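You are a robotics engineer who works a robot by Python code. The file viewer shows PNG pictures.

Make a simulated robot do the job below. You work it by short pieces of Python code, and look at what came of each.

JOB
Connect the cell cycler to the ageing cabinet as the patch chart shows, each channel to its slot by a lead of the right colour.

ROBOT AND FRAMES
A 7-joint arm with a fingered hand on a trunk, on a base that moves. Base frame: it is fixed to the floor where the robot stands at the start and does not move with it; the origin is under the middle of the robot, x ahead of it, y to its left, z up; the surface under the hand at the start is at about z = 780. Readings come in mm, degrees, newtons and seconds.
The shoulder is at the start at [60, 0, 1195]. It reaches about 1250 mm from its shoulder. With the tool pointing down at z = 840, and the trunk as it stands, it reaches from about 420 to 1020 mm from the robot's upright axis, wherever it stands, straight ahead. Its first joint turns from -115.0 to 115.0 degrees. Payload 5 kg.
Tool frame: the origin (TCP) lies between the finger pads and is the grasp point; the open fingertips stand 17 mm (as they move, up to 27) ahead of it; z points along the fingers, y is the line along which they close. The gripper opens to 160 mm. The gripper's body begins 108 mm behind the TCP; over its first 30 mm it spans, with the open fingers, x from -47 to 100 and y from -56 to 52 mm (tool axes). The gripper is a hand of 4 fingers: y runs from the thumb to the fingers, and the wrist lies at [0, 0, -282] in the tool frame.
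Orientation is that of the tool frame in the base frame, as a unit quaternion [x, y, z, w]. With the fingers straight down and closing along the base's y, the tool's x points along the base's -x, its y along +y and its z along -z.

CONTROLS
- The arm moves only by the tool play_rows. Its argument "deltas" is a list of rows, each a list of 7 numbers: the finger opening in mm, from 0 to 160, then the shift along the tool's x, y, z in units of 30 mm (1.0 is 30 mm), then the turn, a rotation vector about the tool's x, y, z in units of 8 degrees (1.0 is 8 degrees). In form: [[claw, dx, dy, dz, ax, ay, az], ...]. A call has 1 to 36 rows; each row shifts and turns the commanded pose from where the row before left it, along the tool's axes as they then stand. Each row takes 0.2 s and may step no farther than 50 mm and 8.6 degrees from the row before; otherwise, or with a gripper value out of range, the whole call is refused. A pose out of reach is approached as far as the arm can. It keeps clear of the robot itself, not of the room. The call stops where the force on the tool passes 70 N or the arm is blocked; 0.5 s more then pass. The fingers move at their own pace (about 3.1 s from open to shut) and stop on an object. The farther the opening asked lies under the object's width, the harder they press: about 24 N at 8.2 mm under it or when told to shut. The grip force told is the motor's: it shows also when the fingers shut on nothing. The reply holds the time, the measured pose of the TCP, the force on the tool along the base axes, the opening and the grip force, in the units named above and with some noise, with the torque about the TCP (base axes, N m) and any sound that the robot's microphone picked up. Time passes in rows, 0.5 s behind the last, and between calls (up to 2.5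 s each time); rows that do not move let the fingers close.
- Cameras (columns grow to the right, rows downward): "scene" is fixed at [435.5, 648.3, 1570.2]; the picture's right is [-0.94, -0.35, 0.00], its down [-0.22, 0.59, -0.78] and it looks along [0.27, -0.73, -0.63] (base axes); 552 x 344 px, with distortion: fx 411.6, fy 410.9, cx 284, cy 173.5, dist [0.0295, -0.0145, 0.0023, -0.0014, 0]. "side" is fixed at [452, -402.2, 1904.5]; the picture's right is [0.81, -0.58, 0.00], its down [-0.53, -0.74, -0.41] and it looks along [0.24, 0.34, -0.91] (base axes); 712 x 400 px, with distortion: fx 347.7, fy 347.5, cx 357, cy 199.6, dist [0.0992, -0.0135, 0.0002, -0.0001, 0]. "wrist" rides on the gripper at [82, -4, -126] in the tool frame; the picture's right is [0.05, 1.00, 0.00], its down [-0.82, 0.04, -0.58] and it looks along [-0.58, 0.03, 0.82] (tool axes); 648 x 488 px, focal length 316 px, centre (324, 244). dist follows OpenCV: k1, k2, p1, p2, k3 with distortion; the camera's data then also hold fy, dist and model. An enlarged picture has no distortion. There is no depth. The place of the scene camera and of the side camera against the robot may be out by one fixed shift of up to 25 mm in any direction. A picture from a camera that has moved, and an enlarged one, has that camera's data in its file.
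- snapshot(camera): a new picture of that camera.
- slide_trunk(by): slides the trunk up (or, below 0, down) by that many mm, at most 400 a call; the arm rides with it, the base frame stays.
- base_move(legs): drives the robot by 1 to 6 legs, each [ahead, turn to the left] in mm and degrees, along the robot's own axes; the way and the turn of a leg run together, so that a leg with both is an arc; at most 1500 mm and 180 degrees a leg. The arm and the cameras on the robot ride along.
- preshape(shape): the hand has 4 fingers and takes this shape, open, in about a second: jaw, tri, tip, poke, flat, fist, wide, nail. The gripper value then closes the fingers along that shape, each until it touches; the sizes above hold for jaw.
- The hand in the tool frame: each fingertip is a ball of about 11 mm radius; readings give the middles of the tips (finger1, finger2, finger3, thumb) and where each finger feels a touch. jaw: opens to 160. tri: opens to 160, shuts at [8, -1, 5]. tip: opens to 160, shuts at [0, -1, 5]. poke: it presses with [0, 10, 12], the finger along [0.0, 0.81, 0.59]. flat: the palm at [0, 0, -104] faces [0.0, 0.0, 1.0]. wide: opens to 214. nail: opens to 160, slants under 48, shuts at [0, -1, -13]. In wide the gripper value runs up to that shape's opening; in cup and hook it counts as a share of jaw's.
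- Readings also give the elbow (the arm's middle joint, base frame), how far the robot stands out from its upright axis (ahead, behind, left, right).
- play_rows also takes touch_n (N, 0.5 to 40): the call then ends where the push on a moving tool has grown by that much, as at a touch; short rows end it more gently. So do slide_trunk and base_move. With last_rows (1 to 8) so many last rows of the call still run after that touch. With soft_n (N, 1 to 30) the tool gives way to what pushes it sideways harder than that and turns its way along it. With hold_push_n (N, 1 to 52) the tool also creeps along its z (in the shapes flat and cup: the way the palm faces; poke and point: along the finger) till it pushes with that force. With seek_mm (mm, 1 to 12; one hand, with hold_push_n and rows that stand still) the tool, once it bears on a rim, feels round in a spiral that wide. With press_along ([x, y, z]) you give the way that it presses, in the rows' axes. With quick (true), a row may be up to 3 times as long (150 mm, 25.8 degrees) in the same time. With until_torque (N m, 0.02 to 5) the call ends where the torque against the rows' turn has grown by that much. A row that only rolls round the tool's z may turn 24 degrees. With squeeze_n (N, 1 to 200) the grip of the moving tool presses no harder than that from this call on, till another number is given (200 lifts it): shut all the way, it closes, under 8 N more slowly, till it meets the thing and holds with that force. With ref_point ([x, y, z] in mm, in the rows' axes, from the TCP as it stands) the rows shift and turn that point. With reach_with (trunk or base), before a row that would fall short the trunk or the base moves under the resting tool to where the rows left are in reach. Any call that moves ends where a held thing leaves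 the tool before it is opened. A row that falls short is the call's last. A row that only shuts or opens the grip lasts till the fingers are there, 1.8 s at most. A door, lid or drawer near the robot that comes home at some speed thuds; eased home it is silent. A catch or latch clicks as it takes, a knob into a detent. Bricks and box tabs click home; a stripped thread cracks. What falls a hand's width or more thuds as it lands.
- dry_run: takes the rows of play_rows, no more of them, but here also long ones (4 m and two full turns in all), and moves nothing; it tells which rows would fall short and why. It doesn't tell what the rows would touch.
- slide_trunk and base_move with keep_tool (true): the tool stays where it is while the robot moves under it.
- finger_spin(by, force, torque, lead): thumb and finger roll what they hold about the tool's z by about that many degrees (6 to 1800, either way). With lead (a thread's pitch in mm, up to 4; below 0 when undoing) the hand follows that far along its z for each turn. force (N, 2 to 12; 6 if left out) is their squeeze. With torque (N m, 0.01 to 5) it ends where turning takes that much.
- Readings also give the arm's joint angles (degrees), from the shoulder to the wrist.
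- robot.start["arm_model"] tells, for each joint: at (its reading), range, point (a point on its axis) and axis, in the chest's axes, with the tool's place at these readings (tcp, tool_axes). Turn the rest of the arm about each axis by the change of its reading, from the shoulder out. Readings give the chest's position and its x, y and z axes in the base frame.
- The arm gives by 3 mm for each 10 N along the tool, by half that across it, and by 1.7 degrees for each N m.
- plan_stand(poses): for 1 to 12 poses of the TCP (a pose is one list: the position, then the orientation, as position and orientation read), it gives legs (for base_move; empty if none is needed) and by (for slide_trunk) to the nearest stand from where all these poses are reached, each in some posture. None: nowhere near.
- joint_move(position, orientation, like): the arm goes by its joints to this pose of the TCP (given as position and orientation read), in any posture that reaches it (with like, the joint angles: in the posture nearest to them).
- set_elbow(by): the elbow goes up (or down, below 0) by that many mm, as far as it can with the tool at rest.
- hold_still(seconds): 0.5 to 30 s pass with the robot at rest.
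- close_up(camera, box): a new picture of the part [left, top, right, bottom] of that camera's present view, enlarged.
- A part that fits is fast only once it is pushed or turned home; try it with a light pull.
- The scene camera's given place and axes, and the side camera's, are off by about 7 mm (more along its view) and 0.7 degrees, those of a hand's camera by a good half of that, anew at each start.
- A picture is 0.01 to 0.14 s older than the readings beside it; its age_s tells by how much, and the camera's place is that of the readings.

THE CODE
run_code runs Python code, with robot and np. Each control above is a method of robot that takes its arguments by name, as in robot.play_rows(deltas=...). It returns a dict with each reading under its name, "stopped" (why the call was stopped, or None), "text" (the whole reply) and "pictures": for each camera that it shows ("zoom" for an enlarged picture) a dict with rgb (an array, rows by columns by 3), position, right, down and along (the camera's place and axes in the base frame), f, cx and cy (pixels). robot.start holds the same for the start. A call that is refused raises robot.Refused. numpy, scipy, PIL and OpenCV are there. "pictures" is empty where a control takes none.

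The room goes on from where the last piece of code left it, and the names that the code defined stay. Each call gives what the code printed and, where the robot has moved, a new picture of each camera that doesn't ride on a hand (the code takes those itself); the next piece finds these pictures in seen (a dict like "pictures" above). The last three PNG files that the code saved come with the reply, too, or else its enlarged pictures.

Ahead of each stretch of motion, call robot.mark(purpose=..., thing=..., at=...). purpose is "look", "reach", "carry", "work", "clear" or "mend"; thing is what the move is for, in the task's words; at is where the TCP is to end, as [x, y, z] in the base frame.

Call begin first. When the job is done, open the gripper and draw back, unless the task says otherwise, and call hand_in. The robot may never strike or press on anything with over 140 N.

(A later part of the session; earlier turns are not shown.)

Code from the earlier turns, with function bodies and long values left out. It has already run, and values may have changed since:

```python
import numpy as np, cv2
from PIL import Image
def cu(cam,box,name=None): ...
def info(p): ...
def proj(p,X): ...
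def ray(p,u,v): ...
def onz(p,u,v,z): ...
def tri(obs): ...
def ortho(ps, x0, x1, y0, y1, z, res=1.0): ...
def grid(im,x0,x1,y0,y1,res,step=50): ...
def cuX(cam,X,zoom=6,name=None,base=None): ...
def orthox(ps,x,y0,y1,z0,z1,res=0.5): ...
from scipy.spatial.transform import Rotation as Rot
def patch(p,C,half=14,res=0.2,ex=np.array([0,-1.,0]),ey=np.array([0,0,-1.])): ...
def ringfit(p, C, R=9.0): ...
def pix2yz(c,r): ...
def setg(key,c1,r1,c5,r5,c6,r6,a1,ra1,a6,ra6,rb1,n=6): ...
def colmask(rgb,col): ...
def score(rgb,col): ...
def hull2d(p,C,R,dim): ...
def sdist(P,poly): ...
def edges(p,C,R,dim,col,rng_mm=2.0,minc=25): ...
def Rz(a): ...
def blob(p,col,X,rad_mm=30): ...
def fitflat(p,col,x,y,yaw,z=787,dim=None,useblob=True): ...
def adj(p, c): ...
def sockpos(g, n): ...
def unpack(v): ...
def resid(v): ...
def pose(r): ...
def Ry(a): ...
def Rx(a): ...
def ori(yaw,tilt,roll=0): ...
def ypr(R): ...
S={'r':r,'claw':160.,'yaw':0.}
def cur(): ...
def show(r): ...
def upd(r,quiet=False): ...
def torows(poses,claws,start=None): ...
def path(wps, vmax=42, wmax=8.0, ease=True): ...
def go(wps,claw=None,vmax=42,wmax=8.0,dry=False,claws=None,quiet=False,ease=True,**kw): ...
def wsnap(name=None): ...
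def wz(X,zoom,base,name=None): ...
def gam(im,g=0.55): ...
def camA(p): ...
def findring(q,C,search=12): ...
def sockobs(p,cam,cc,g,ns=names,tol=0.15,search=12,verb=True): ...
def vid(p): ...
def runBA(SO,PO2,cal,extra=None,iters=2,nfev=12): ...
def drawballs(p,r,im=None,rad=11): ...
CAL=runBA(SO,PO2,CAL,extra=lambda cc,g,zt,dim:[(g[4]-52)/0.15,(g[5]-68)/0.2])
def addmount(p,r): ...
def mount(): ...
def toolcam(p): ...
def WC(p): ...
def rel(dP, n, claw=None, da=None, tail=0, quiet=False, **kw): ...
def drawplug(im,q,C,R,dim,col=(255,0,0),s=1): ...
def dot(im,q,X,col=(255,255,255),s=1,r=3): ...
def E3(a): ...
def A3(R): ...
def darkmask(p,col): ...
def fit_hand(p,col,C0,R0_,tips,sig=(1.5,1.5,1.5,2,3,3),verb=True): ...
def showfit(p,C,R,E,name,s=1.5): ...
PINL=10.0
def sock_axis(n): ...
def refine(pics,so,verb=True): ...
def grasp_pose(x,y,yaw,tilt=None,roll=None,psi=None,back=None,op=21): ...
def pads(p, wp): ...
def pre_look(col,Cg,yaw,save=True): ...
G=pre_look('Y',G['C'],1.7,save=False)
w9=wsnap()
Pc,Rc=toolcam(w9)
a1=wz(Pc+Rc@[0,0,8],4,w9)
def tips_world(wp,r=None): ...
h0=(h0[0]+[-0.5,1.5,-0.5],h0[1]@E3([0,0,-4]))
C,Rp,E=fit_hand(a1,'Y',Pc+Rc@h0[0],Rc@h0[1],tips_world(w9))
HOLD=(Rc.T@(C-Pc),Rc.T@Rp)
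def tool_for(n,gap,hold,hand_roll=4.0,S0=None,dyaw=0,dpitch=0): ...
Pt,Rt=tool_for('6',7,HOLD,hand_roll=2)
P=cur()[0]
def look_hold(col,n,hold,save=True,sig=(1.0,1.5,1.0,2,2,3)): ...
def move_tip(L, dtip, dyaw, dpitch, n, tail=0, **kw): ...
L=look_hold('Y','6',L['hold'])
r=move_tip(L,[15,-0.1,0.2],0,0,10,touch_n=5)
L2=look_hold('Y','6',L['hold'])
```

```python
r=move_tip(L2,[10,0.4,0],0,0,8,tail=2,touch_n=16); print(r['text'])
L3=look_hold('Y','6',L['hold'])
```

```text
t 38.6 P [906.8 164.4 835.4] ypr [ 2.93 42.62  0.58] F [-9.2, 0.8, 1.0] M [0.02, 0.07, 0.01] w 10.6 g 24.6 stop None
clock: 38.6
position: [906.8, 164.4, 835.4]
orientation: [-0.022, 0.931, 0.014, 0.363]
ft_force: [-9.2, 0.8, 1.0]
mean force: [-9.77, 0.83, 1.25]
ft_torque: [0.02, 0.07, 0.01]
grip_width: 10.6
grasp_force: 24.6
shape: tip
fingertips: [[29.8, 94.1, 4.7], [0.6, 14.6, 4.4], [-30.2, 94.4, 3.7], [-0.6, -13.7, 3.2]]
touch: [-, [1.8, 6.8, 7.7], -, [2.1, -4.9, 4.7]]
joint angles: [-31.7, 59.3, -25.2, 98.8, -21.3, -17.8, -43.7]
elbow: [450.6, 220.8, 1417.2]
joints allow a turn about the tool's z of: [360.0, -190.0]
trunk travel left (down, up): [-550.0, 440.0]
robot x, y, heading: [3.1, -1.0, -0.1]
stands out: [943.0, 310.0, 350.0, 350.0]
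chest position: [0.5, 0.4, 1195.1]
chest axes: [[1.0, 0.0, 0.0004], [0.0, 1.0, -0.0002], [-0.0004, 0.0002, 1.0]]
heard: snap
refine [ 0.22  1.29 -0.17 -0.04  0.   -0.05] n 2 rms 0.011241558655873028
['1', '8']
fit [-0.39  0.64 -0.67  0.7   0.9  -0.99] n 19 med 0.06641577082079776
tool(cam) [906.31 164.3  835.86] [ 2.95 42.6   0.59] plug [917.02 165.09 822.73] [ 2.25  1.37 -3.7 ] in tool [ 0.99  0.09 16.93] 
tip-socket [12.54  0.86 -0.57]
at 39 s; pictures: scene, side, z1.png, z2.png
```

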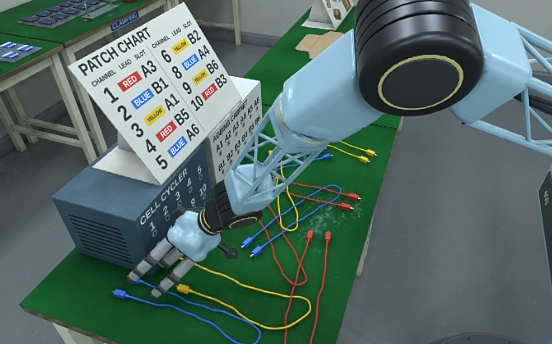

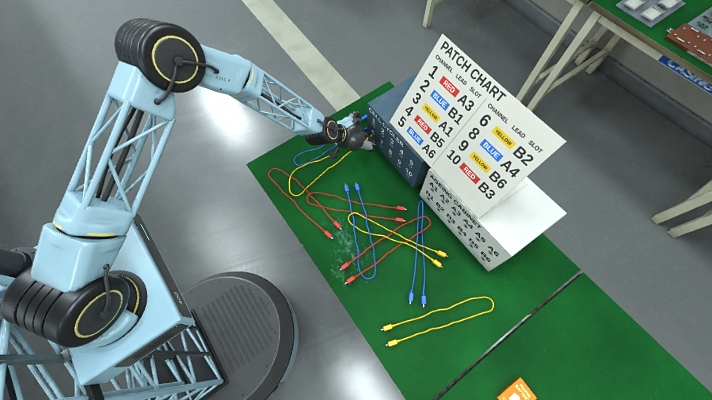

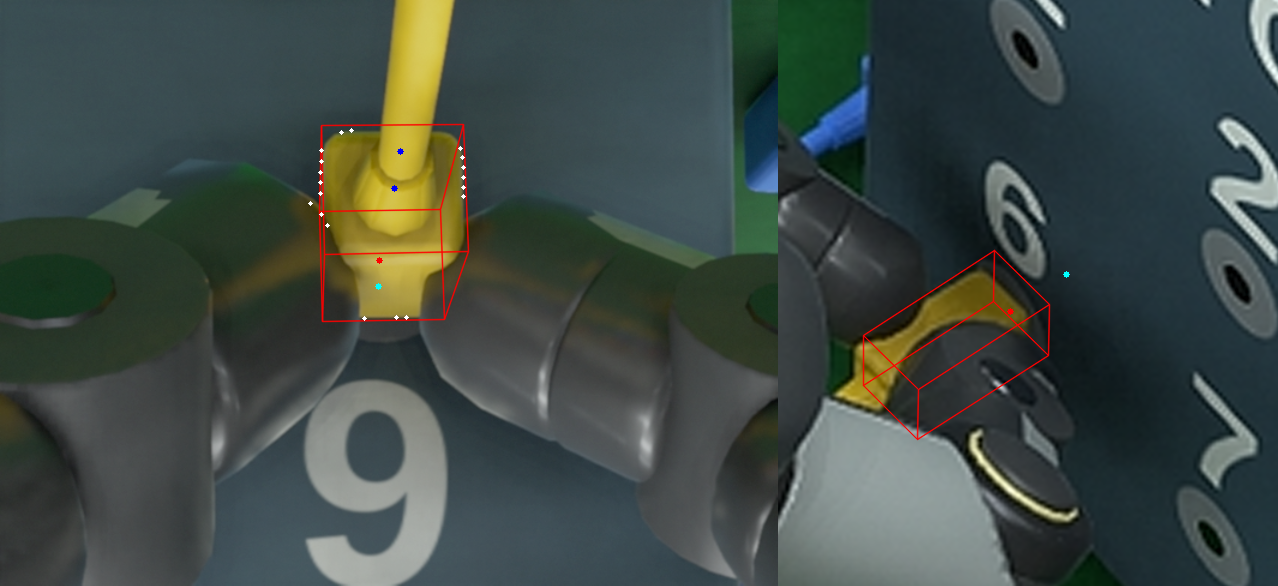

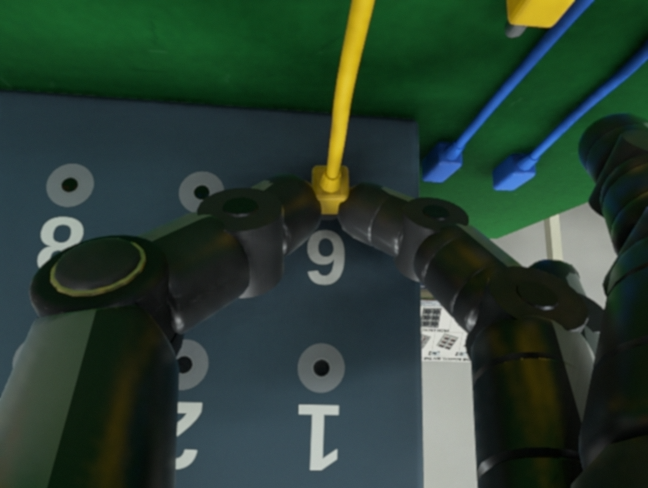

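```python
r=move_tip(L3,[-5.2,0,0],0,0,3,tail=2); print(r['text'])
L4=look_hold('Y','6',L['hold'])
```

```text
t 40.0 P [904.5 164.9 833.4] ypr [ 2.87 42.83  0.72] F [0.1, 1.1, 1.4] M [0.02, -0.03, 0.03] w 9.6 g 10.8 stop None
clock: 40.0
position: [904.5, 164.9, 833.4]
orientation: [-0.021, 0.931, 0.015, 0.365]
ft_force: [0.1, 1.1, 1.4]
mean force: [-0.33, 1.34, 0.67]
ft_torque: [0.02, -0.03, 0.03]
grip_width: 9.6
grasp_force: 10.8
shape: tip
fingertips: [[29.9, 93.2, 5.4], [-0.3, 15.6, 4.9], [-29.7, 94.2, 4.7], [0.3, -15.9, 4.2]]
touch: [-, [2.3, 7.3, 6.9], -, [1.6, -5.0, 5.9]]
joint angles: [-32.2, 59.5, -25.8, 99.2, -20.7, -18.6, -43.8]
elbow: [449.8, 223.9, 1415.8]
joints allow a turn about the tool's z of: [360.0, -190.0]
trunk travel left (down, up): [-550.0, 440.0]
robot x, y, heading: [3.1, -1.0, -0.1]
stands out: [943.0, 310.0, 350.0, 350.0]
chest position: [1.0, 0.4, 1195.1]
chest axes: [[1.0, 0.0, -0.0001], [0.0, 1.0, -0.0002], [0.0001, 0.0002, 1.0]]
refine [-0.19  1.05  0.43 -0.03 -0.01 -0.08] n 2 rms 0.01941664496952084
['1', '8']
fit [-0.29  0.33 -0.2   0.68 -1.73 -0.3 ] n 18 med 0.045836034925447994
tool(cam) [904.64 164.37 834.47] [ 2.99 42.86  0.64] plug [915.51 164.89 821.87] [ 2.39 -1.52 -2.96] in tool [ 0.59 -0.19 16.64] 
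tip-socket [11.03  0.73 -0.25]
at 40 s; pictures: scene, side, z1.png, z2.png
```

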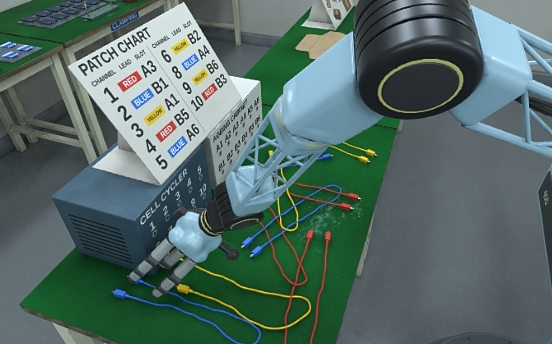

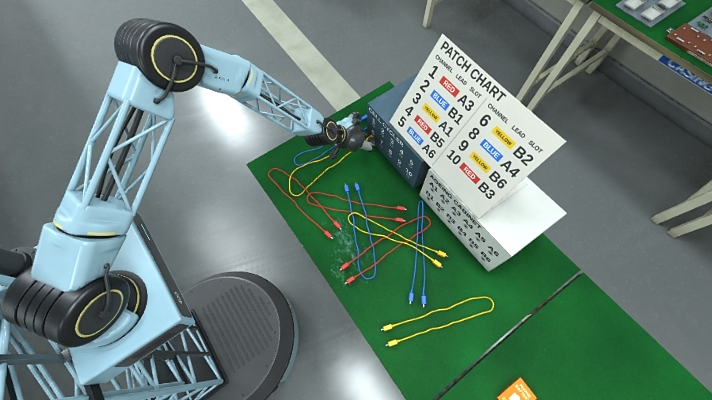

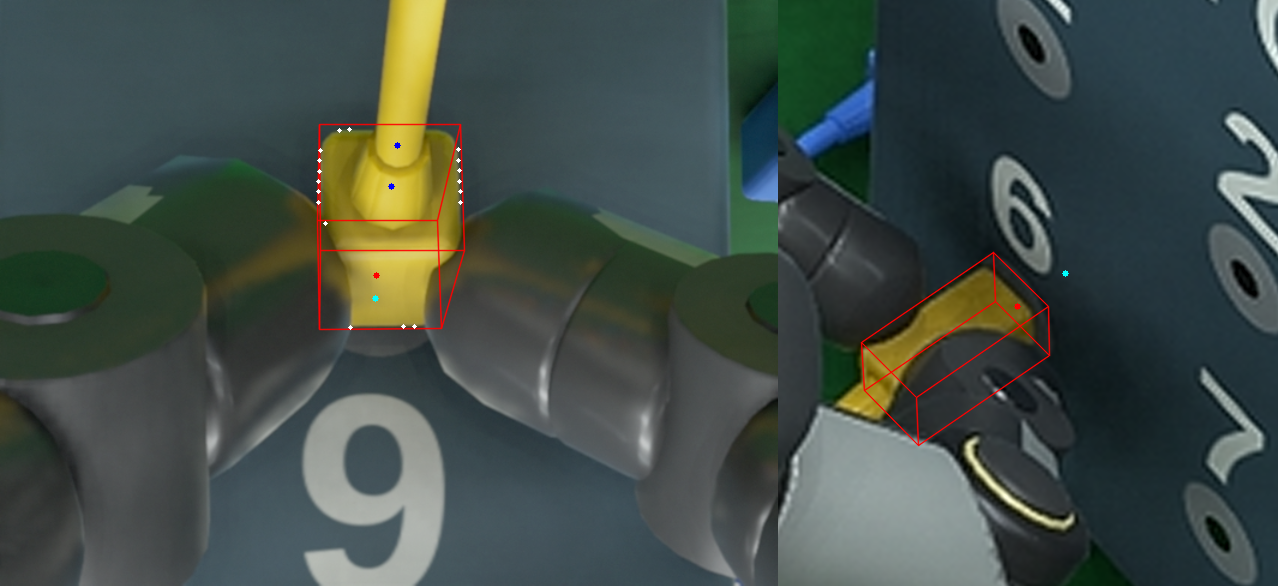

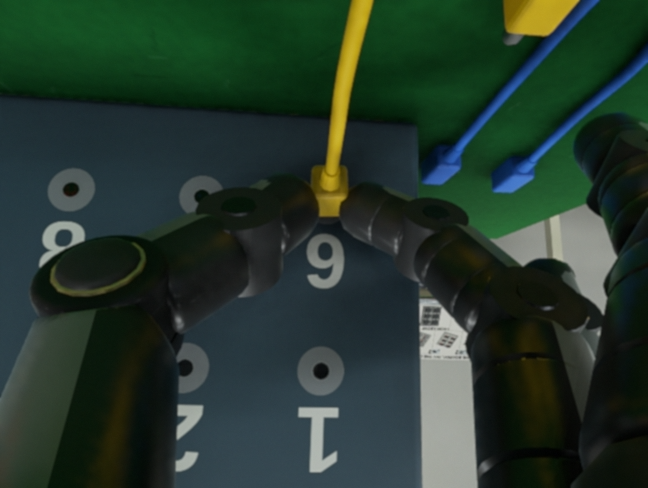

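```python
r=move_tip(L4,[-1.7,0,0],0,0,1,tail=2); print(r.get('mean force'),r.get('heard'),[k for k in r])
L5=look_hold('Y','6',L['hold'])
```

```text
t 41.1 P [904.  165.3 833.3] ypr [ 2.79 42.98  0.5 ] F [4.2, 0.0, 0.5] M [-0.01, -0.07, 0.01] w 8.8 g 23.7 stop None
[4.08, 0.96, -0.08] None ['stopped', 'text', 'clock', 'position', 'orientation', 'ft_force', 'mean force', 'ft_torque', 'grip_width', 'grasp_force', 'shape', 'fingertips', 'touch', 'joint angles', 'elbow', "joints allow a turn about the tool's z of", 'trunk travel left (down, up)', 'robot x, y, heading', 'stands out', 'chest position', 'chest axes', 'pictures']
refine [-0.19  1.06  0.36 -0.03 -0.01 -0.08] n 2 rms 0.01904808519626029
['1', '8']
fit [-0.43  0.07 -0.28  0.94 -2.35  0.21] n 17 med 0.08026981997833531
tool(cam) [904.13 164.7  834.29] [ 2.97 42.93  0.64] plug [914.89 164.95 821.65] [ 2.65 -2.2  -2.44] in tool [ 0.74 -0.45 16.58] 
tip-socket [10.4  0.9 -0.2]
at 41 s; pictures: scene, side, z1.png, z2.png
```

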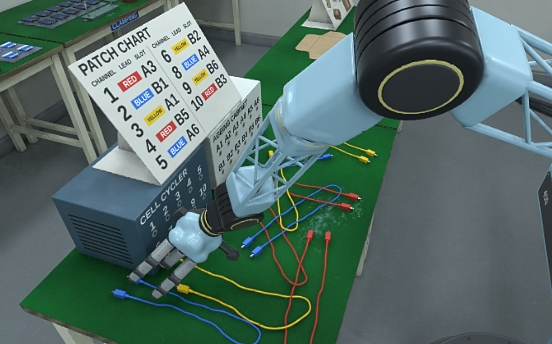

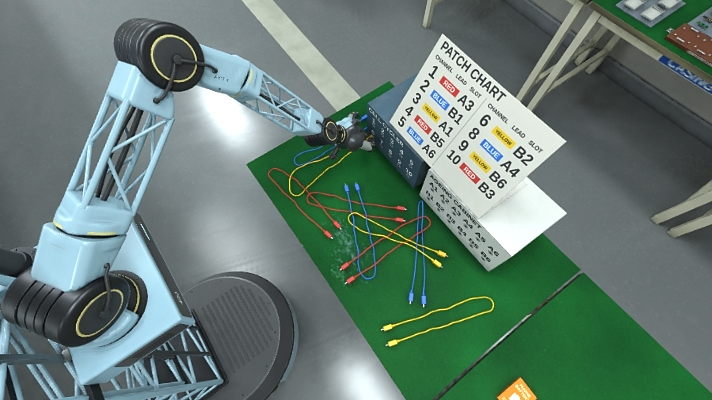

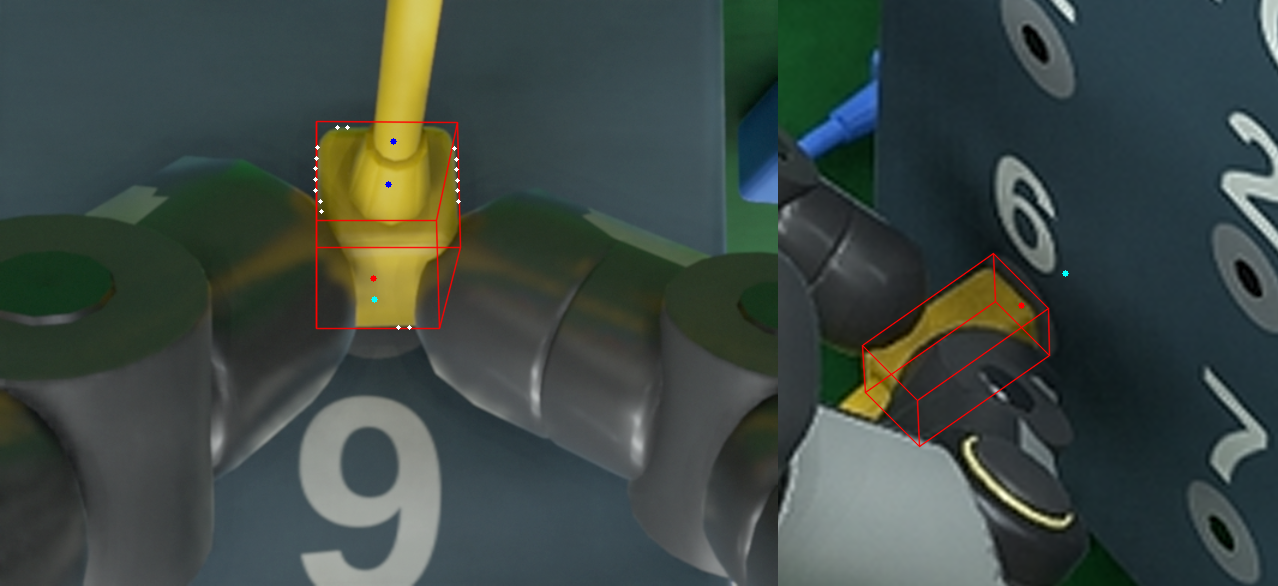

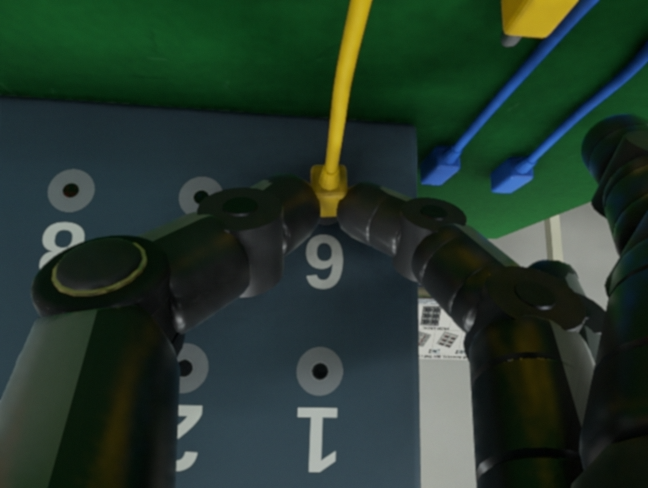

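```python
PLG={n:np.array(v,float) for n,v in CAL['pl'].items()}
PLG['Y2a']=np.array([848,-325,-60.]); PLG['Y2b']=np.array([815,-340,-76.])
def SC(p,cam): return adj(p,CAL['cc'][cam])
def locate(n,cam='side',guess=None,verb=True,keep=True):
    gq=PLG[n] if guess is None else np.array(guess,float); zc=CAL['zt']+CAL['dim'][2]/2
    p=cuX(cam,[gq[0],gq[1],zc],6,base=SC(robot.start['pictures'][cam],cam)); q_=SC(p,cam)
    r_=fitflat(q_,n[0],*gq,z=zc,dim=CAL['dim'])
    if r_ is None: print(n,'not found'); return None,p
    if verb: print(n,cam,r_[0],'moved',r_[0]-PLG[n],'n',len(r_[1]),'res',round(r_[2],2))
    if keep: PLG[n]=r_[0]
    im=cv2.resize(p['rgb'],None,fx=2,fy=2,interpolation=cv2.INTER_CUBIC); C=np.array([*r_[0][:2],zc]); drawplug(im,q_,C,Rz(r_[0][2]),CAL['dim'],col=(255,255,255),s=2)
    u,v_=(proj(q_,C)*2).astype(int); u=min(max(u,200),im.shape[1]-200); v_=min(max(v_,200),im.shape[0]-200)
    return r_[0],im[v_-200:v_+200,u-200:u+200]
def overview(name='o1.png',cam='side',B=(470,1010,-600,370),res=1.0):
    if cam=='side': ps=[cu('side',[u,v_,u+180,v_+101]) for u,v_ in ((235,110),(275,190),(330,265),(375,175))]
    else: ps=[cu('scene',[u,v_,u+190,v_+119]) for u,v_ in ((95,225),(200,225),(130,130),(230,110))]
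    im=grid(ortho([SC(p,cam) for p in ps],*B,786,res),*B,res); Image.fromarray(im).save(name); return im
overview()
ims=[locate(n)[1] for n in ('R2a','R2b','Y2a','Y2b')]
Image.fromarray(np.hstack(ims)).save('z1.png')
```

```text
R2a side [ 841.09 -118.27  -44.88] moved [-0.02 -0.12  0.12] n 56 res 0.08
R2b side [ 810.47 -149.63  -46.13] moved [-0.12  0.01 -0.16] n 56 res 0.1
Y2a side [ 848.59 -324.35  -60.74] moved [ 0.59  0.65 -0.74] n 58 res 0.27
Y2b side [ 815.26 -339.51  -76.46] moved [ 0.26  0.49 -0.46] n 58 res 0.28
at 41 s; pictures: o1.png, z1.png
```

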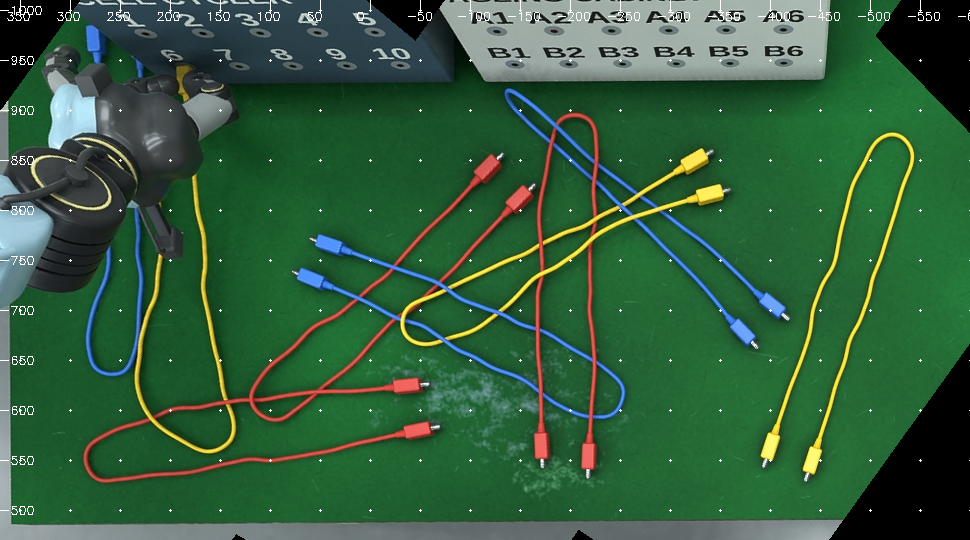

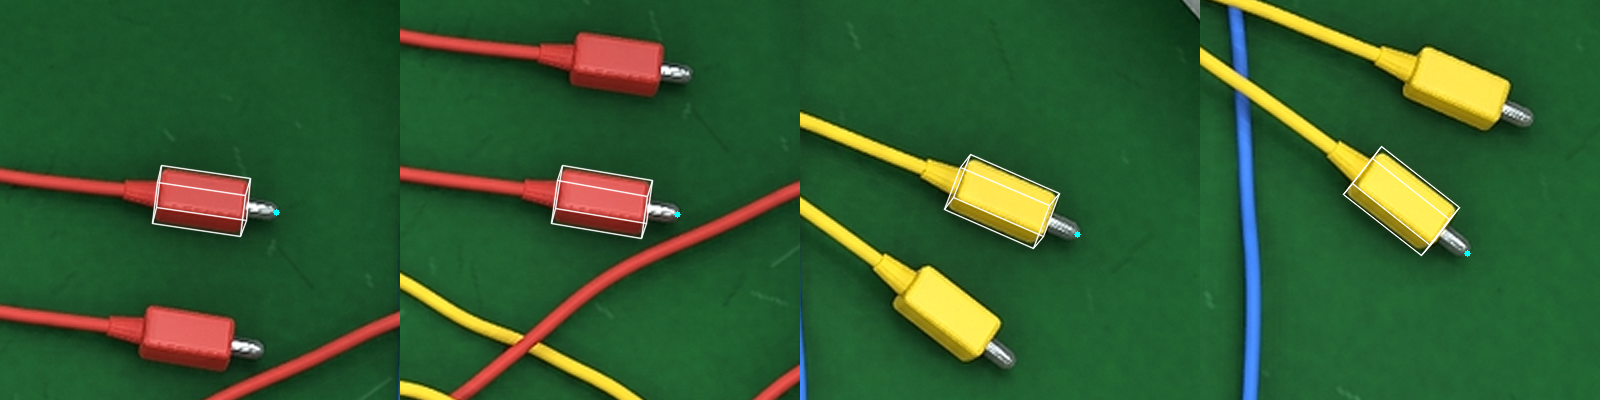

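```python
TILT,ROLL,PSI,BACK,LEFT,HB=41.,-0.5,7.,7.5,1.8,15.1
SPH=np.array([[0,-23,4,13],[0,-41,-22,17],[0,-68,-58,20],[0,21,6,11],[0,38,-16,15],[0,62,-50,17]]+[[s,124,-14,11] for s in(30,-30)]+[[s*1.23,136,-11,2] for s in(30,-30)]+[[s,110,-36,15] for s in(30,-30)]+[[s,88,-66,17] for s in(30,-30)]+[[85,-4,-122,20]],float)
def clear(P,R,excl=()):
    X=P+SPH[:,:3]@R.T; out=[]
    for (x0,y0,y1,nm) in ((927.6,-83,204,'cycler'),(929.5,-454,-114,'cabinet')):
        lo=np.array([x0,y0,780]); hi=np.array([x0+200,y1,965]); d=np.linalg.norm(X-np.clip(X,lo,hi),axis=1)-SPH[:,3]; out.append((round(d.min(),1),nm,int(d.argmin())))
    for n,v in PLG.items():
        if n in excl: continue
        Xl=(X-[v[0],v[1],CAL['zt']+6.35])@Rz(v[2]); h=np.array([13.2,6.8,6.35]); d=np.linalg.norm(Xl-np.clip(Xl,-h,h),axis=1)-SPH[:,3]; out.append((round(d.min(),1),n,int(d.argmin())))
    return sorted(out)[:3]
def grasp_pose(x,y,yaw,tilt=None,roll=None,psi=None,back=None,left=None,h=None):
    tilt=TILT if tilt is None else tilt; roll=ROLL if roll is None else roll; psi=PSI if psi is None else psi; back=BACK if back is None else back
    left=LEFT if left is None else left; h=HB if h is None else h
    R=ori(yaw+psi,tilt,roll); c=np.array([x,y,CAL['zt']+h])+Rz(yaw)@[-back,left,0]
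    return c-R@np.array([0,-1.2,5.]),np.array([yaw+psi,tilt,roll])
del PLG['Y1b']; DONE={'6':'Y1b'}
for n in PLG:
    Pg,ag=grasp_pose(*PLG[n]); print(n,PLG[n],clear(Pg,ori(*ag),[n]))
Pg,ag=grasp_pose(*PLG['R2a'],psi=12); print(clear(Pg,ori(*ag),['R2a']))
def release():
    P,R,a=cur(); robot.mark(purpose='clear',thing='plug in its socket',at=[float(x) for x in P+[-30,0,25]])
    r=robot.play_rows(deltas=[[21,0,0,0,0,0,0]]); S['claw']=21; upd(r)
def hover(n,via=(),thing='',leave=True,yaw_unwrap=None,up=18,vmax=42,**kw):
    Pg,ag=grasp_pose(*PLG[n],**kw); P,R,a=cur()
    if yaw_unwrap is not None: ag[0]+=yaw_unwrap
    f=Rz(ag[0])[:,0]; Ph=Pg+[0,0,up]-3*f
    wps=([[*(P+[-32,0,22]),*a]] if leave else [])+[list(v) for v in via]+[[*(Ph+[0,0,22]-12*f),*ag],[*Ph,*ag]]
    txt,nr=go(wps,dry=True,vmax=vmax)
    if not txt.startswith('every row'): print(txt); return None
    cl=min(clear(p_,R_,[n])[0] for p_,R_ in path(wps,vmax)[2:]); print('rows',nr,'least clearance',cl)
    robot.mark(purpose='reach',thing=thing,at=[float(x) for x in Pg])
    r=go(wps,claw=21,vmax=vmax)
    G=pre_look(n[0],[PLG[n][0],PLG[n][1],CAL['zt']+6.35],PLG[n][2]); G['kw']=kw; G['n']=n
    return G
release()
G=hover('R2a',via=[[810,90,872,-12,41,0]],thing='red lead, plug for channel 10',psi=12)
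```

```text
Bl1a [963.99 272.7   -2.2 ] [(np.float64(-13.2), 'cycler', 2), (np.float64(4.6), 'Bl1b', 0), (np.float64(42.1), 'Y1a', 14)]
Bl1b [962.74 228.69  -2.33] [(np.float64(-17.0), 'cycler', 1), (np.float64(2.4), 'Bl1a', 3), (np.float64(27.5), 'Y1a', 14)]
Y1a [843.08 212.89   1.64] [(np.float64(76.4), 'cycler', 0), (np.float64(90.2), 'Bl2a', 2), (np.float64(90.6), 'Bl2b', 2)]
R1a [624.4  -38.17 -84.78] [(np.float64(-1.8), 'Bl2b', 10), (np.float64(2.9), 'Bl2a', 6), (np.float64(7.0), 'R1b', 0)]
R1b [579.84 -49.02 -79.13] [(np.float64(4.8), 'R1a', 3), (np.float64(21.1), 'Bl2b', 8), (np.float64(54.0), 'Bl2a', 8)]
R2a [ 841.09 -118.27  -44.88] [(np.float64(-5.5), 'cycler', 7), (np.float64(4.3), 'R2b', 0), (np.float64(55.4), 'Bl2a', 14)]
R2b [ 810.47 -149.63  -46.13] [(np.float64(2.0), 'R2a', 3), (np.float64(18.8), 'cycler', 9), (np.float64(52.1), 'R1a', 14)]
Bl2a [764.86  38.75  71.51] [(np.float64(-2.6), 'Bl2b', 3), (np.float64(19.9), 'R1a', 10), (np.float64(56.8), 'R1b', 10)]
Bl2b [730.93  56.85  68.56] [(np.float64(-1.0), 'Bl2a', 0), (np.float64(30.0), 'R1a', 12), (np.float64(49.3), 'R1b', 12)]
Y2a [ 848.59 -324.35  -60.74] [(np.float64(-15.0), 'cabinet', 11), (np.float64(-3.9), 'Y2b', 0), (np.float64(58.6), 'R2b', 14)]
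Y2b [ 815.26 -339.51  -76.46] [(np.float64(-11.0), 'cabinet', 7), (np.float64(-6.7), 'Y2a', 3), (np.float64(53.4), 'R2b', 14)]
R3a [ 564.42 -172.03  180.98] [(np.float64(7.5), 'R3b', 3), (np.float64(47.0), 'R1b', 2), (np.float64(52.9), 'R1a', 2)]
R3b [ 554.02 -219.01  177.2 ] [(np.float64(6.2), 'R3a', 1), (np.float64(44.6), 'Y3a', 7), (np.float64(51.8), 'Bl3b', 10)]
Bl3a [ 704.28 -402.14 -129.22] [(np.float64(-0.0), 'Bl3b', 0), (np.float64(32.5), 'Y2b', 12), (np.float64(47.7), 'Y2a', 12)]
Bl3b [ 677.59 -372.66 -136.23] [(np.float64(-3.2), 'Bl3a', 3), (np.float64(25.3), 'Y2b', 12), (np.float64(53.7), 'Y2a', 12)]
Y3a [ 563.59 -399.94  161.86] [(np.float64(2.4), 'Y3b', 3), (np.float64(26.7), 'Bl3a', 14), (np.float64(51.0), 'Bl3b', 2)]
Y3b [ 549.82 -441.78  161.82] [(np.float64(4.7), 'Y3a', 0), (np.float64(49.8), 'Bl3a', 14), (np.float64(54.6), 'Bl3b', 2)]
[(np.float64(-0.7), 'cycler', 9), (np.float64(4.6), 'R2b', 0), (np.float64(56.8), 'Bl2a', 12)]
t 43.1 P [904.  165.4 833. ] ypr [ 2.83 42.83  0.61] F [0.1, -0.5, 0.0] M [0.01, -0.01, -0.02] w 23.1 g 0.1 stop None
rows 11 least clearance (np.float64(1.8), 'cycler', 9)
t 45.8 P [ 832.2 -109.3  819.5] ypr [-32.88  40.88  -0.4 ] F [0.6, 0.1, -0.1] M [-0.02, 0.0, -0.02] w 23.1 g 0.0 stop None
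pinch vs plug centre (along, left, up) [-10.54  -1.47  28.9 ] ball height 35.3 psi 11.4 roll -0.4 n 40
at 46 s; pictures: scene, side, z1.png
```

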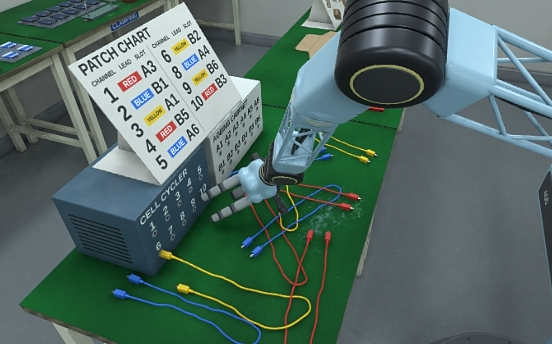

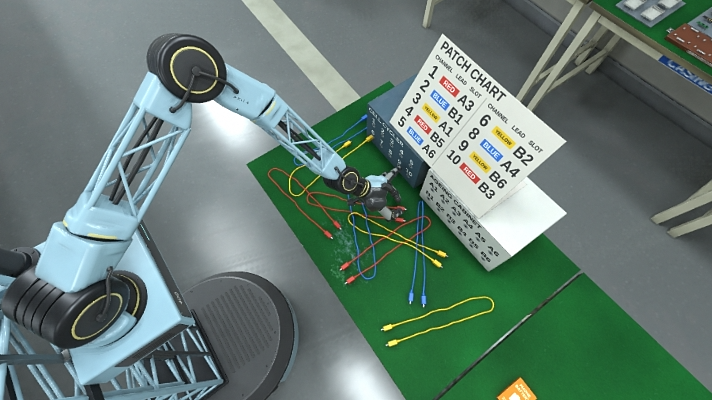

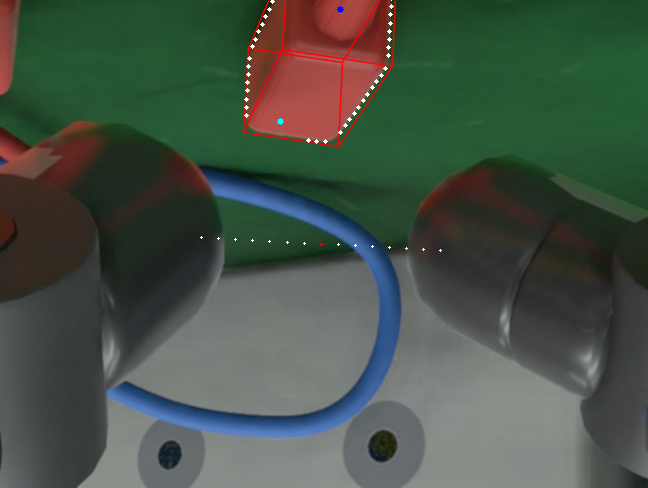

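```python
def pre_look(col,Cg,yaw,save=True,verb=True):
    wp=wsnap(); Pc,Rc=toolcam(wp); pin=Pc+Rc@[0,-1.2,5]; a0=wz(0.3*pin+0.7*np.array(Cg,float),4,wp)
    c=blob(WC(a0),col,Cg,12); Cg=np.array(Cg,float)
    C,Rp,E=fit_hand(a0,col,Cg,Rz(yaw),[],sig=(2.0,2.0,2.0,2,0.5,0.5),verb=False)
    d=Rp.T@(pin-C)
    if verb: print('pinch vs plug centre (along, left, up)',d,'ball height',round(d[2]+CAL['dim'][2]/2,1),'psi',round((ypr(Rc)[0]-A3(Rp)[0]+180)%360-180,1),'tilt, roll',ypr(Rc)[1:],'n',len(E),'C',C)
    im=showfit(a0,C,Rp,E,None,s=1)
    for y in range(-14,15,2): dot(im,WC(a0),Pc+Rc@[0,y,5],(255,0,0) if y==0 else (255,255,255),r=1)
    if save: Image.fromarray(im).save('z1.png')
    return dict(d=d,C=C,Rp=Rp,Pc=Pc,Rc=Rc,im=im,hold=(Rc.T@(C-Pc),Rc.T@Rp),col=col)
def descend(G,n=4,touch_n=4.0,**kw):
    k=dict(G.get('kw',{})); k.update(kw); yaw=A3(G['Rp'])[0]
    Pg,ag=grasp_pose(G['C'][0],G['C'][1],yaw,**k); Pg[2]+=G['C'][2]-(CAL['zt']+6.35)
    Pc,Rc=G['Pc'],G['Rc']; dR=Rot.from_matrix(ori(*ag)@Rc.T).as_rotvec(); D=Pg-Pc; ps=[]
    zs={1:[1],2:[.6,1],4:[.2,.55,.85,1],5:[.15,.45,.75,.92,1]}[n]
    for z in zs:
        u=min(1,z/0.45) if n>2 else z
        ps.append((Pc+D*[u,u,z],Rot.from_rotvec(dR*u).as_matrix()@Rc))
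    r=upd(robot.play_rows(deltas=torows(ps,[S['claw']]*len(ps),(Pc,Rc)),touch_n=touch_n)); print('shift',D,'touch',r.get('touch'))
    G2=pre_look(G['col'],G['C'],yaw); G2['kw']=k; G2['n']=G.get('n'); return G2
G2=pre_look('R',G['C'],A3(G['Rp'])[0]); G2['kw']=G['kw']; G2['n']='R2a'
G=descend(G2,n=5,psi=13)
```

```text
pinch vs plug centre (along, left, up) [-10.76  -1.55  29.19] ball height 35.6 psi 11.6 tilt, roll [40.96 -0.4 ] n 44 C [ 841.91 -118.09  785.92]
t 47.4 P [ 838.  -106.4  799.2] ypr [-31.36  40.84  -0.47] F [-0.8, -0.4, -0.5] M [0.06, -0.05, 0.03] w 23.1 g 0.1 stop None
shift [  4.74   0.08 -20.41] touch [[36.0, 124.6, -7.5], None, None, None]
pinch vs plug centre (along, left, up) [-8.52  3.25  8.89] ball height 15.2 psi 13.2 tilt, roll [40.93 -0.36] n 37 C [ 841.99 -118.54  786.53]
at 47 s; pictures: scene, side, z1.png
```

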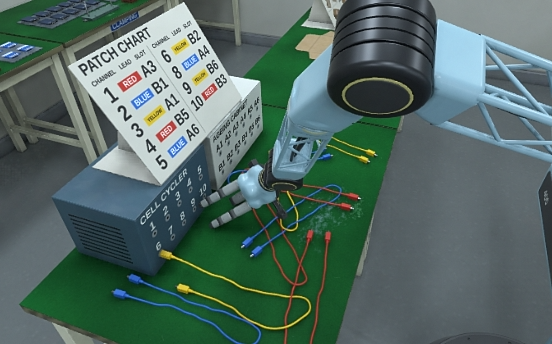

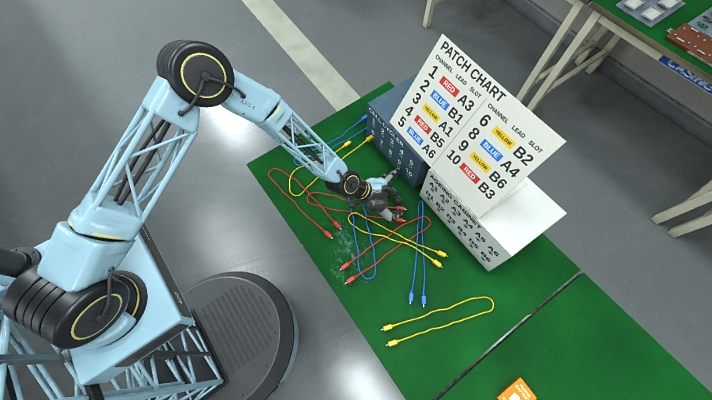

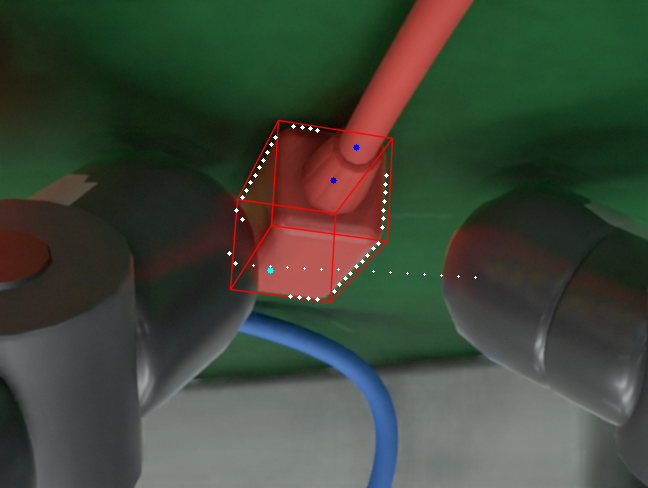

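```python
def pinch(G,trim=None,sq=12):
    rows=[]
    if trim is not None:
        D=G['Rp']@np.array(trim,float); rows=torows([(G['Pc']+D,G['Rc'])]*2,[S['claw']]*2,(G['Pc'],G['Rc']))
    r=upd(robot.play_rows(deltas=rows+[[0,0,0,0,0,0,0]],squeeze_n=sq)); S['claw']=0; print(r['fingertips'],r.get('touch'))
    wp=wsnap(); Pc,Rc=toolcam(wp); a1=wz(Pc+Rc@[0,0,8],4,wp)
    h=G['hold']; h=(h[0]-(G['Rc'].T@D if trim is not None else 0),h[1])
    # the pinch centres the plug
    c=h[0]+h[1][:,0]*(-7.0); h=(h[0]+[0,-1.0-c[1],0],h[1]@E3([0,0,-3]))
    C,Rp,E=fit_hand(a1,G['col'],Pc+Rc@h[0],Rc@h[1],tips_world(wp),sig=(1,1.5,1,2,1.5,6))
    d=Rp.T@(Pc+Rc@[0,-1.2,5]-C); print('held: pinch vs plug',d,'plug ypr',A3(Rp),'psi',round((ypr(Rc)[0]-A3(Rp)[0]+180)%360-180,1))
    Image.fromarray(np.hstack([G['im'],showfit(a1,C,Rp,E,None,s=1)])).save('z1.png')
    return (Rc.T@(C-Pc),Rc.T@Rp)
HOLD=pinch(G,trim=[1.5,-1.8,0])
```

```text
t 49.3 P [ 837.  -108.5  801.5] ypr [-31.37  40.88  -0.08] F [1.3, 1.2, 2.3] M [0.35, -0.13, 0.04] w 10.5 g 12.1 stop None
[[30.2, 119.6, -11.2], [1.2, 13.1, 5.2], [-30.5, 113.4, -5.8], [-0.4, -15.9, 4.6]] [[36.2, 120.5, -3.9], [2.5, 6.6, 8.1], None, [1.6, -7.3, 6.5]]
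fit [ 0.07  0.78 -0.47  3.68 -0.85  3.03] n 20 med 0.06130539194604011
held: pinch vs plug [-6.67 -0.35  9.49] plug ypr [-40.7   -0.78   0.53] psi 9.5
at 49 s; pictures: scene, side, z1.png
```

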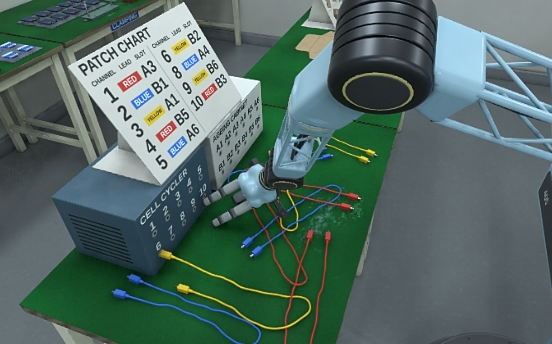

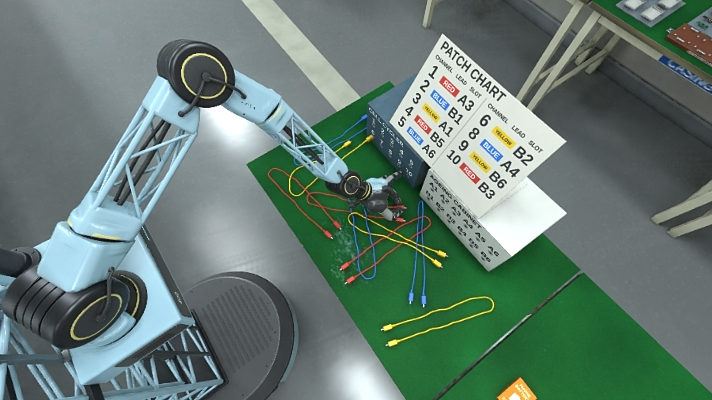

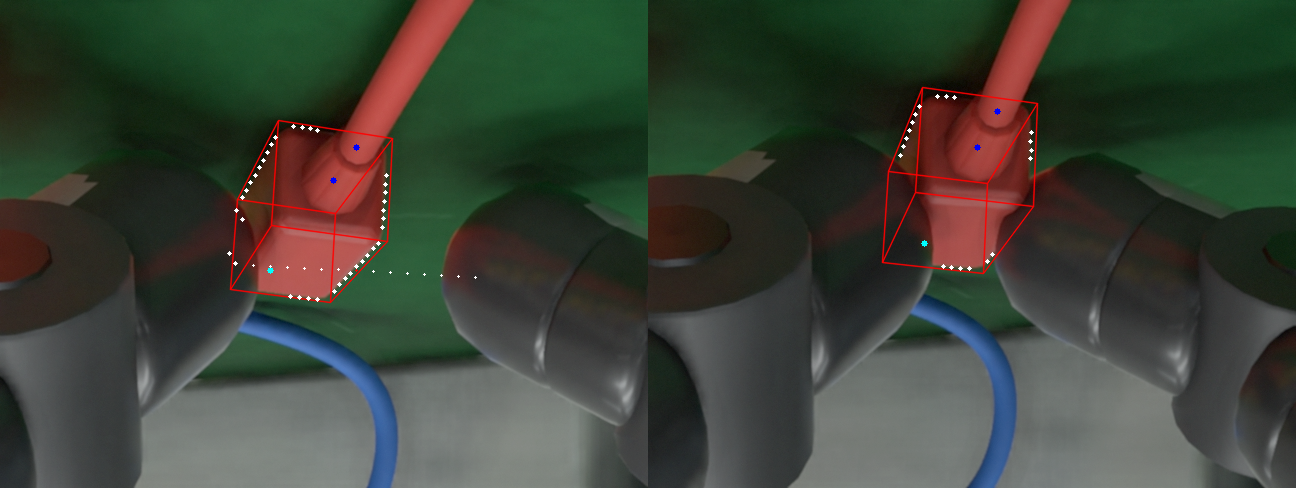

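```python
robot.mark(purpose='mend',thing='red lead, plug for channel 10',at=[837,-108,798])
P,R,a=cur(); D=Rz(-41)@[0,1.6,-1.6]
r=upd(robot.play_rows(deltas=[[21,0,0,0,0,0,0]]+torows([(P+D,ori(*(a+[0,0,-0.4])))]*2,[21]*2,(P,ori(*a))))); S['claw']=21; print(r['fingertips'],r.get('touch'))
G=pre_look('R',G['C'],-41)
```

```text
t 50.8 P [ 837.1 -108.8  801.4] ypr [-31.57  41.27  -0.53] F [-2.1, -1.3, 4.7] M [0.47, -0.14, 0.1] w 19.7 g 0.2 stop None
[[29.3, 120.3, -12.9], [0.5, 19.3, 5.9], [-30.5, 113.4, -5.8], [0.5, -22.5, 4.3]] [[36.1, 120.5, -5.9], None, None, None]
pinch vs plug centre (along, left, up) [-7.17 -0.13 10.51] ball height 16.9 psi 7.9 tilt, roll [41.23 -0.39] n 42 C [ 843.21 -116.2   786.09]
at 51 s; pictures: scene, side, z1.png
```

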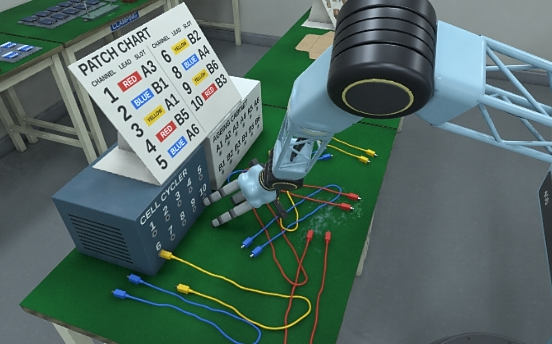

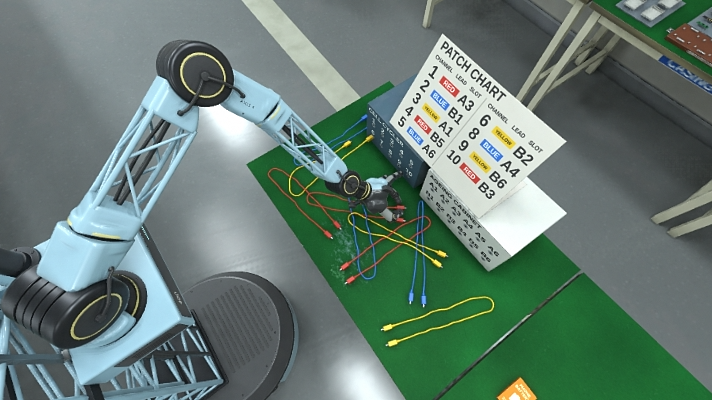

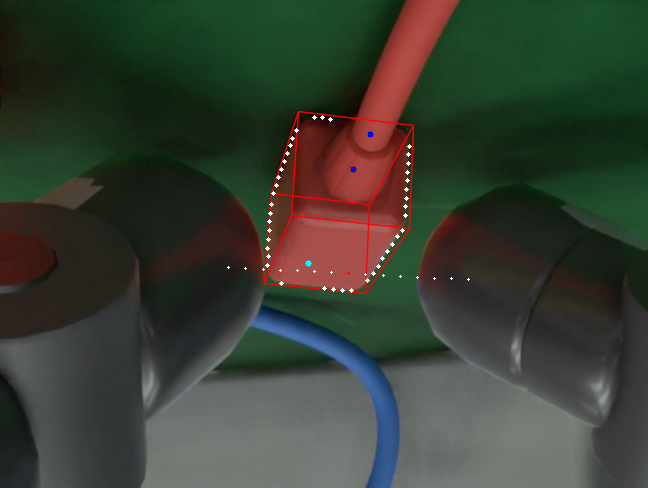

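```python
r=upd(robot.hold_still(seconds=1.0)); print(r['fingertips'],r.get('touch'))
G=pre_look('R',G['C'],-39.5)
```

```text
t 51.8 P [ 837.4 -108.4  801.2] ypr [-31.33  41.06  -0.29] F [-0.3, -0.3, 5.2] M [0.53, -0.13, 0.08] w 19.6 g 0.1 stop None
[[29.9, 120.2, -11.5], [0.5, 19.3, 5.9], [-30.5, 113.4, -5.8], [0.5, -22.5, 4.3]] [[36.0, 120.2, -4.8], None, None, None]
pinch vs plug centre (along, left, up) [-6.7   0.57 10.15] ball height 16.5 psi 8.0 tilt, roll [41.09 -0.08] n 40 C [ 843.62 -116.55  785.79]
at 52 s; pictures: scene, side, z1.png
```

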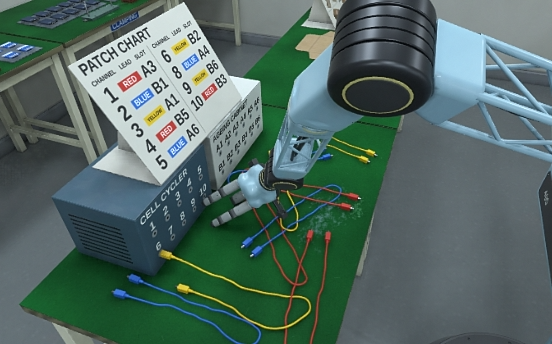

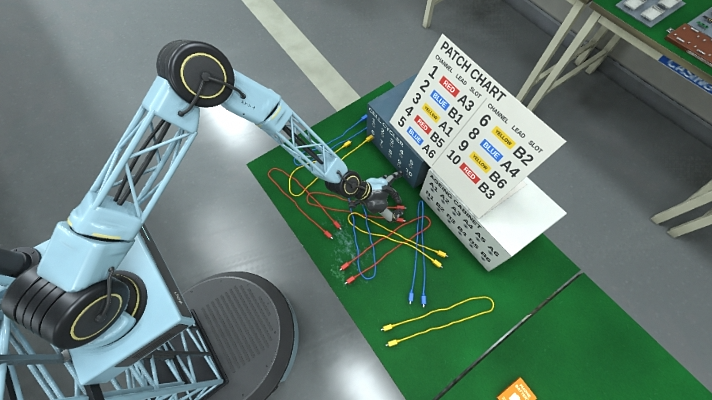

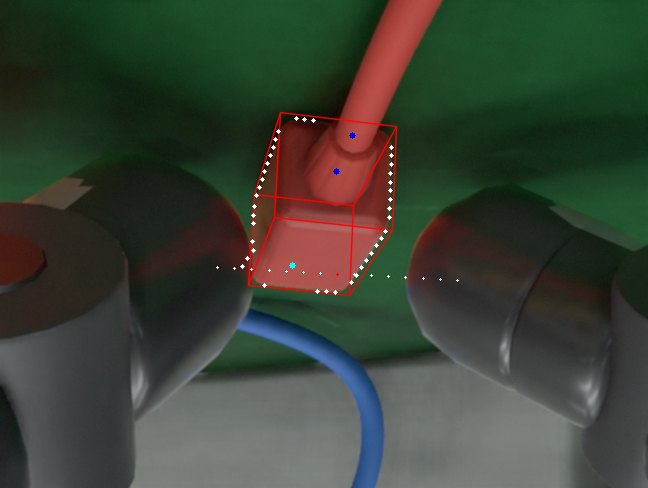

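```python
def nudge(G,trim,dtilt=0,droll=0,dyaw=0,n=2,tail=1):
    Pc,Rc=G['Pc'],G['Rc']; pin=Pc+Rc@[0,-1.2,5]; a=ypr(Rc); D=G['Rp']@np.array(trim,float); ps=[]
    for i in range(n):
        k=(i+1)/n; R=ori(*(a+k*np.array([dyaw,dtilt,droll]))); ps.append((pin+k*D-R@[0,-1.2,5],R))
    ps+=[ps[-1]]*tail
    r=upd(robot.play_rows(deltas=torows(ps,[S['claw']]*len(ps),(Pc,Rc)))); print(r['fingertips'],r.get('touch'))
    G2=pre_look(G['col'],G['C'],A3(G['Rp'])[0]); G2['kw']=G.get('kw',{}); G2['n']=G.get('n'); return G2
G=nudge(G,[-0.5,1.7,-2.4],dtilt=-3)
```

```text
t 52.6 P [ 837.3 -108.   799.3] ypr [-31.26  38.35  -0.19] F [-1.6, 0.4, 9.1] M [0.37, -0.07, 0.04] w 19.7 g 0.1 stop None
[[29.9, 120.2, -11.5], [0.5, 19.3, 5.9], [-30.5, 113.4, -5.8], [0.5, -22.5, 4.3]] [[36.0, 119.5, -4.0], None, None, [7.1, -23.8, 19.1]]
pinch vs plug centre (along, left, up) [-6.08  1.34  8.8 ] ball height 15.2 psi 7.9 tilt, roll [38.4  -0.23] n 42 C [ 844.25 -115.26  785.65]
at 53 s; pictures: scene, side, z1.png
```

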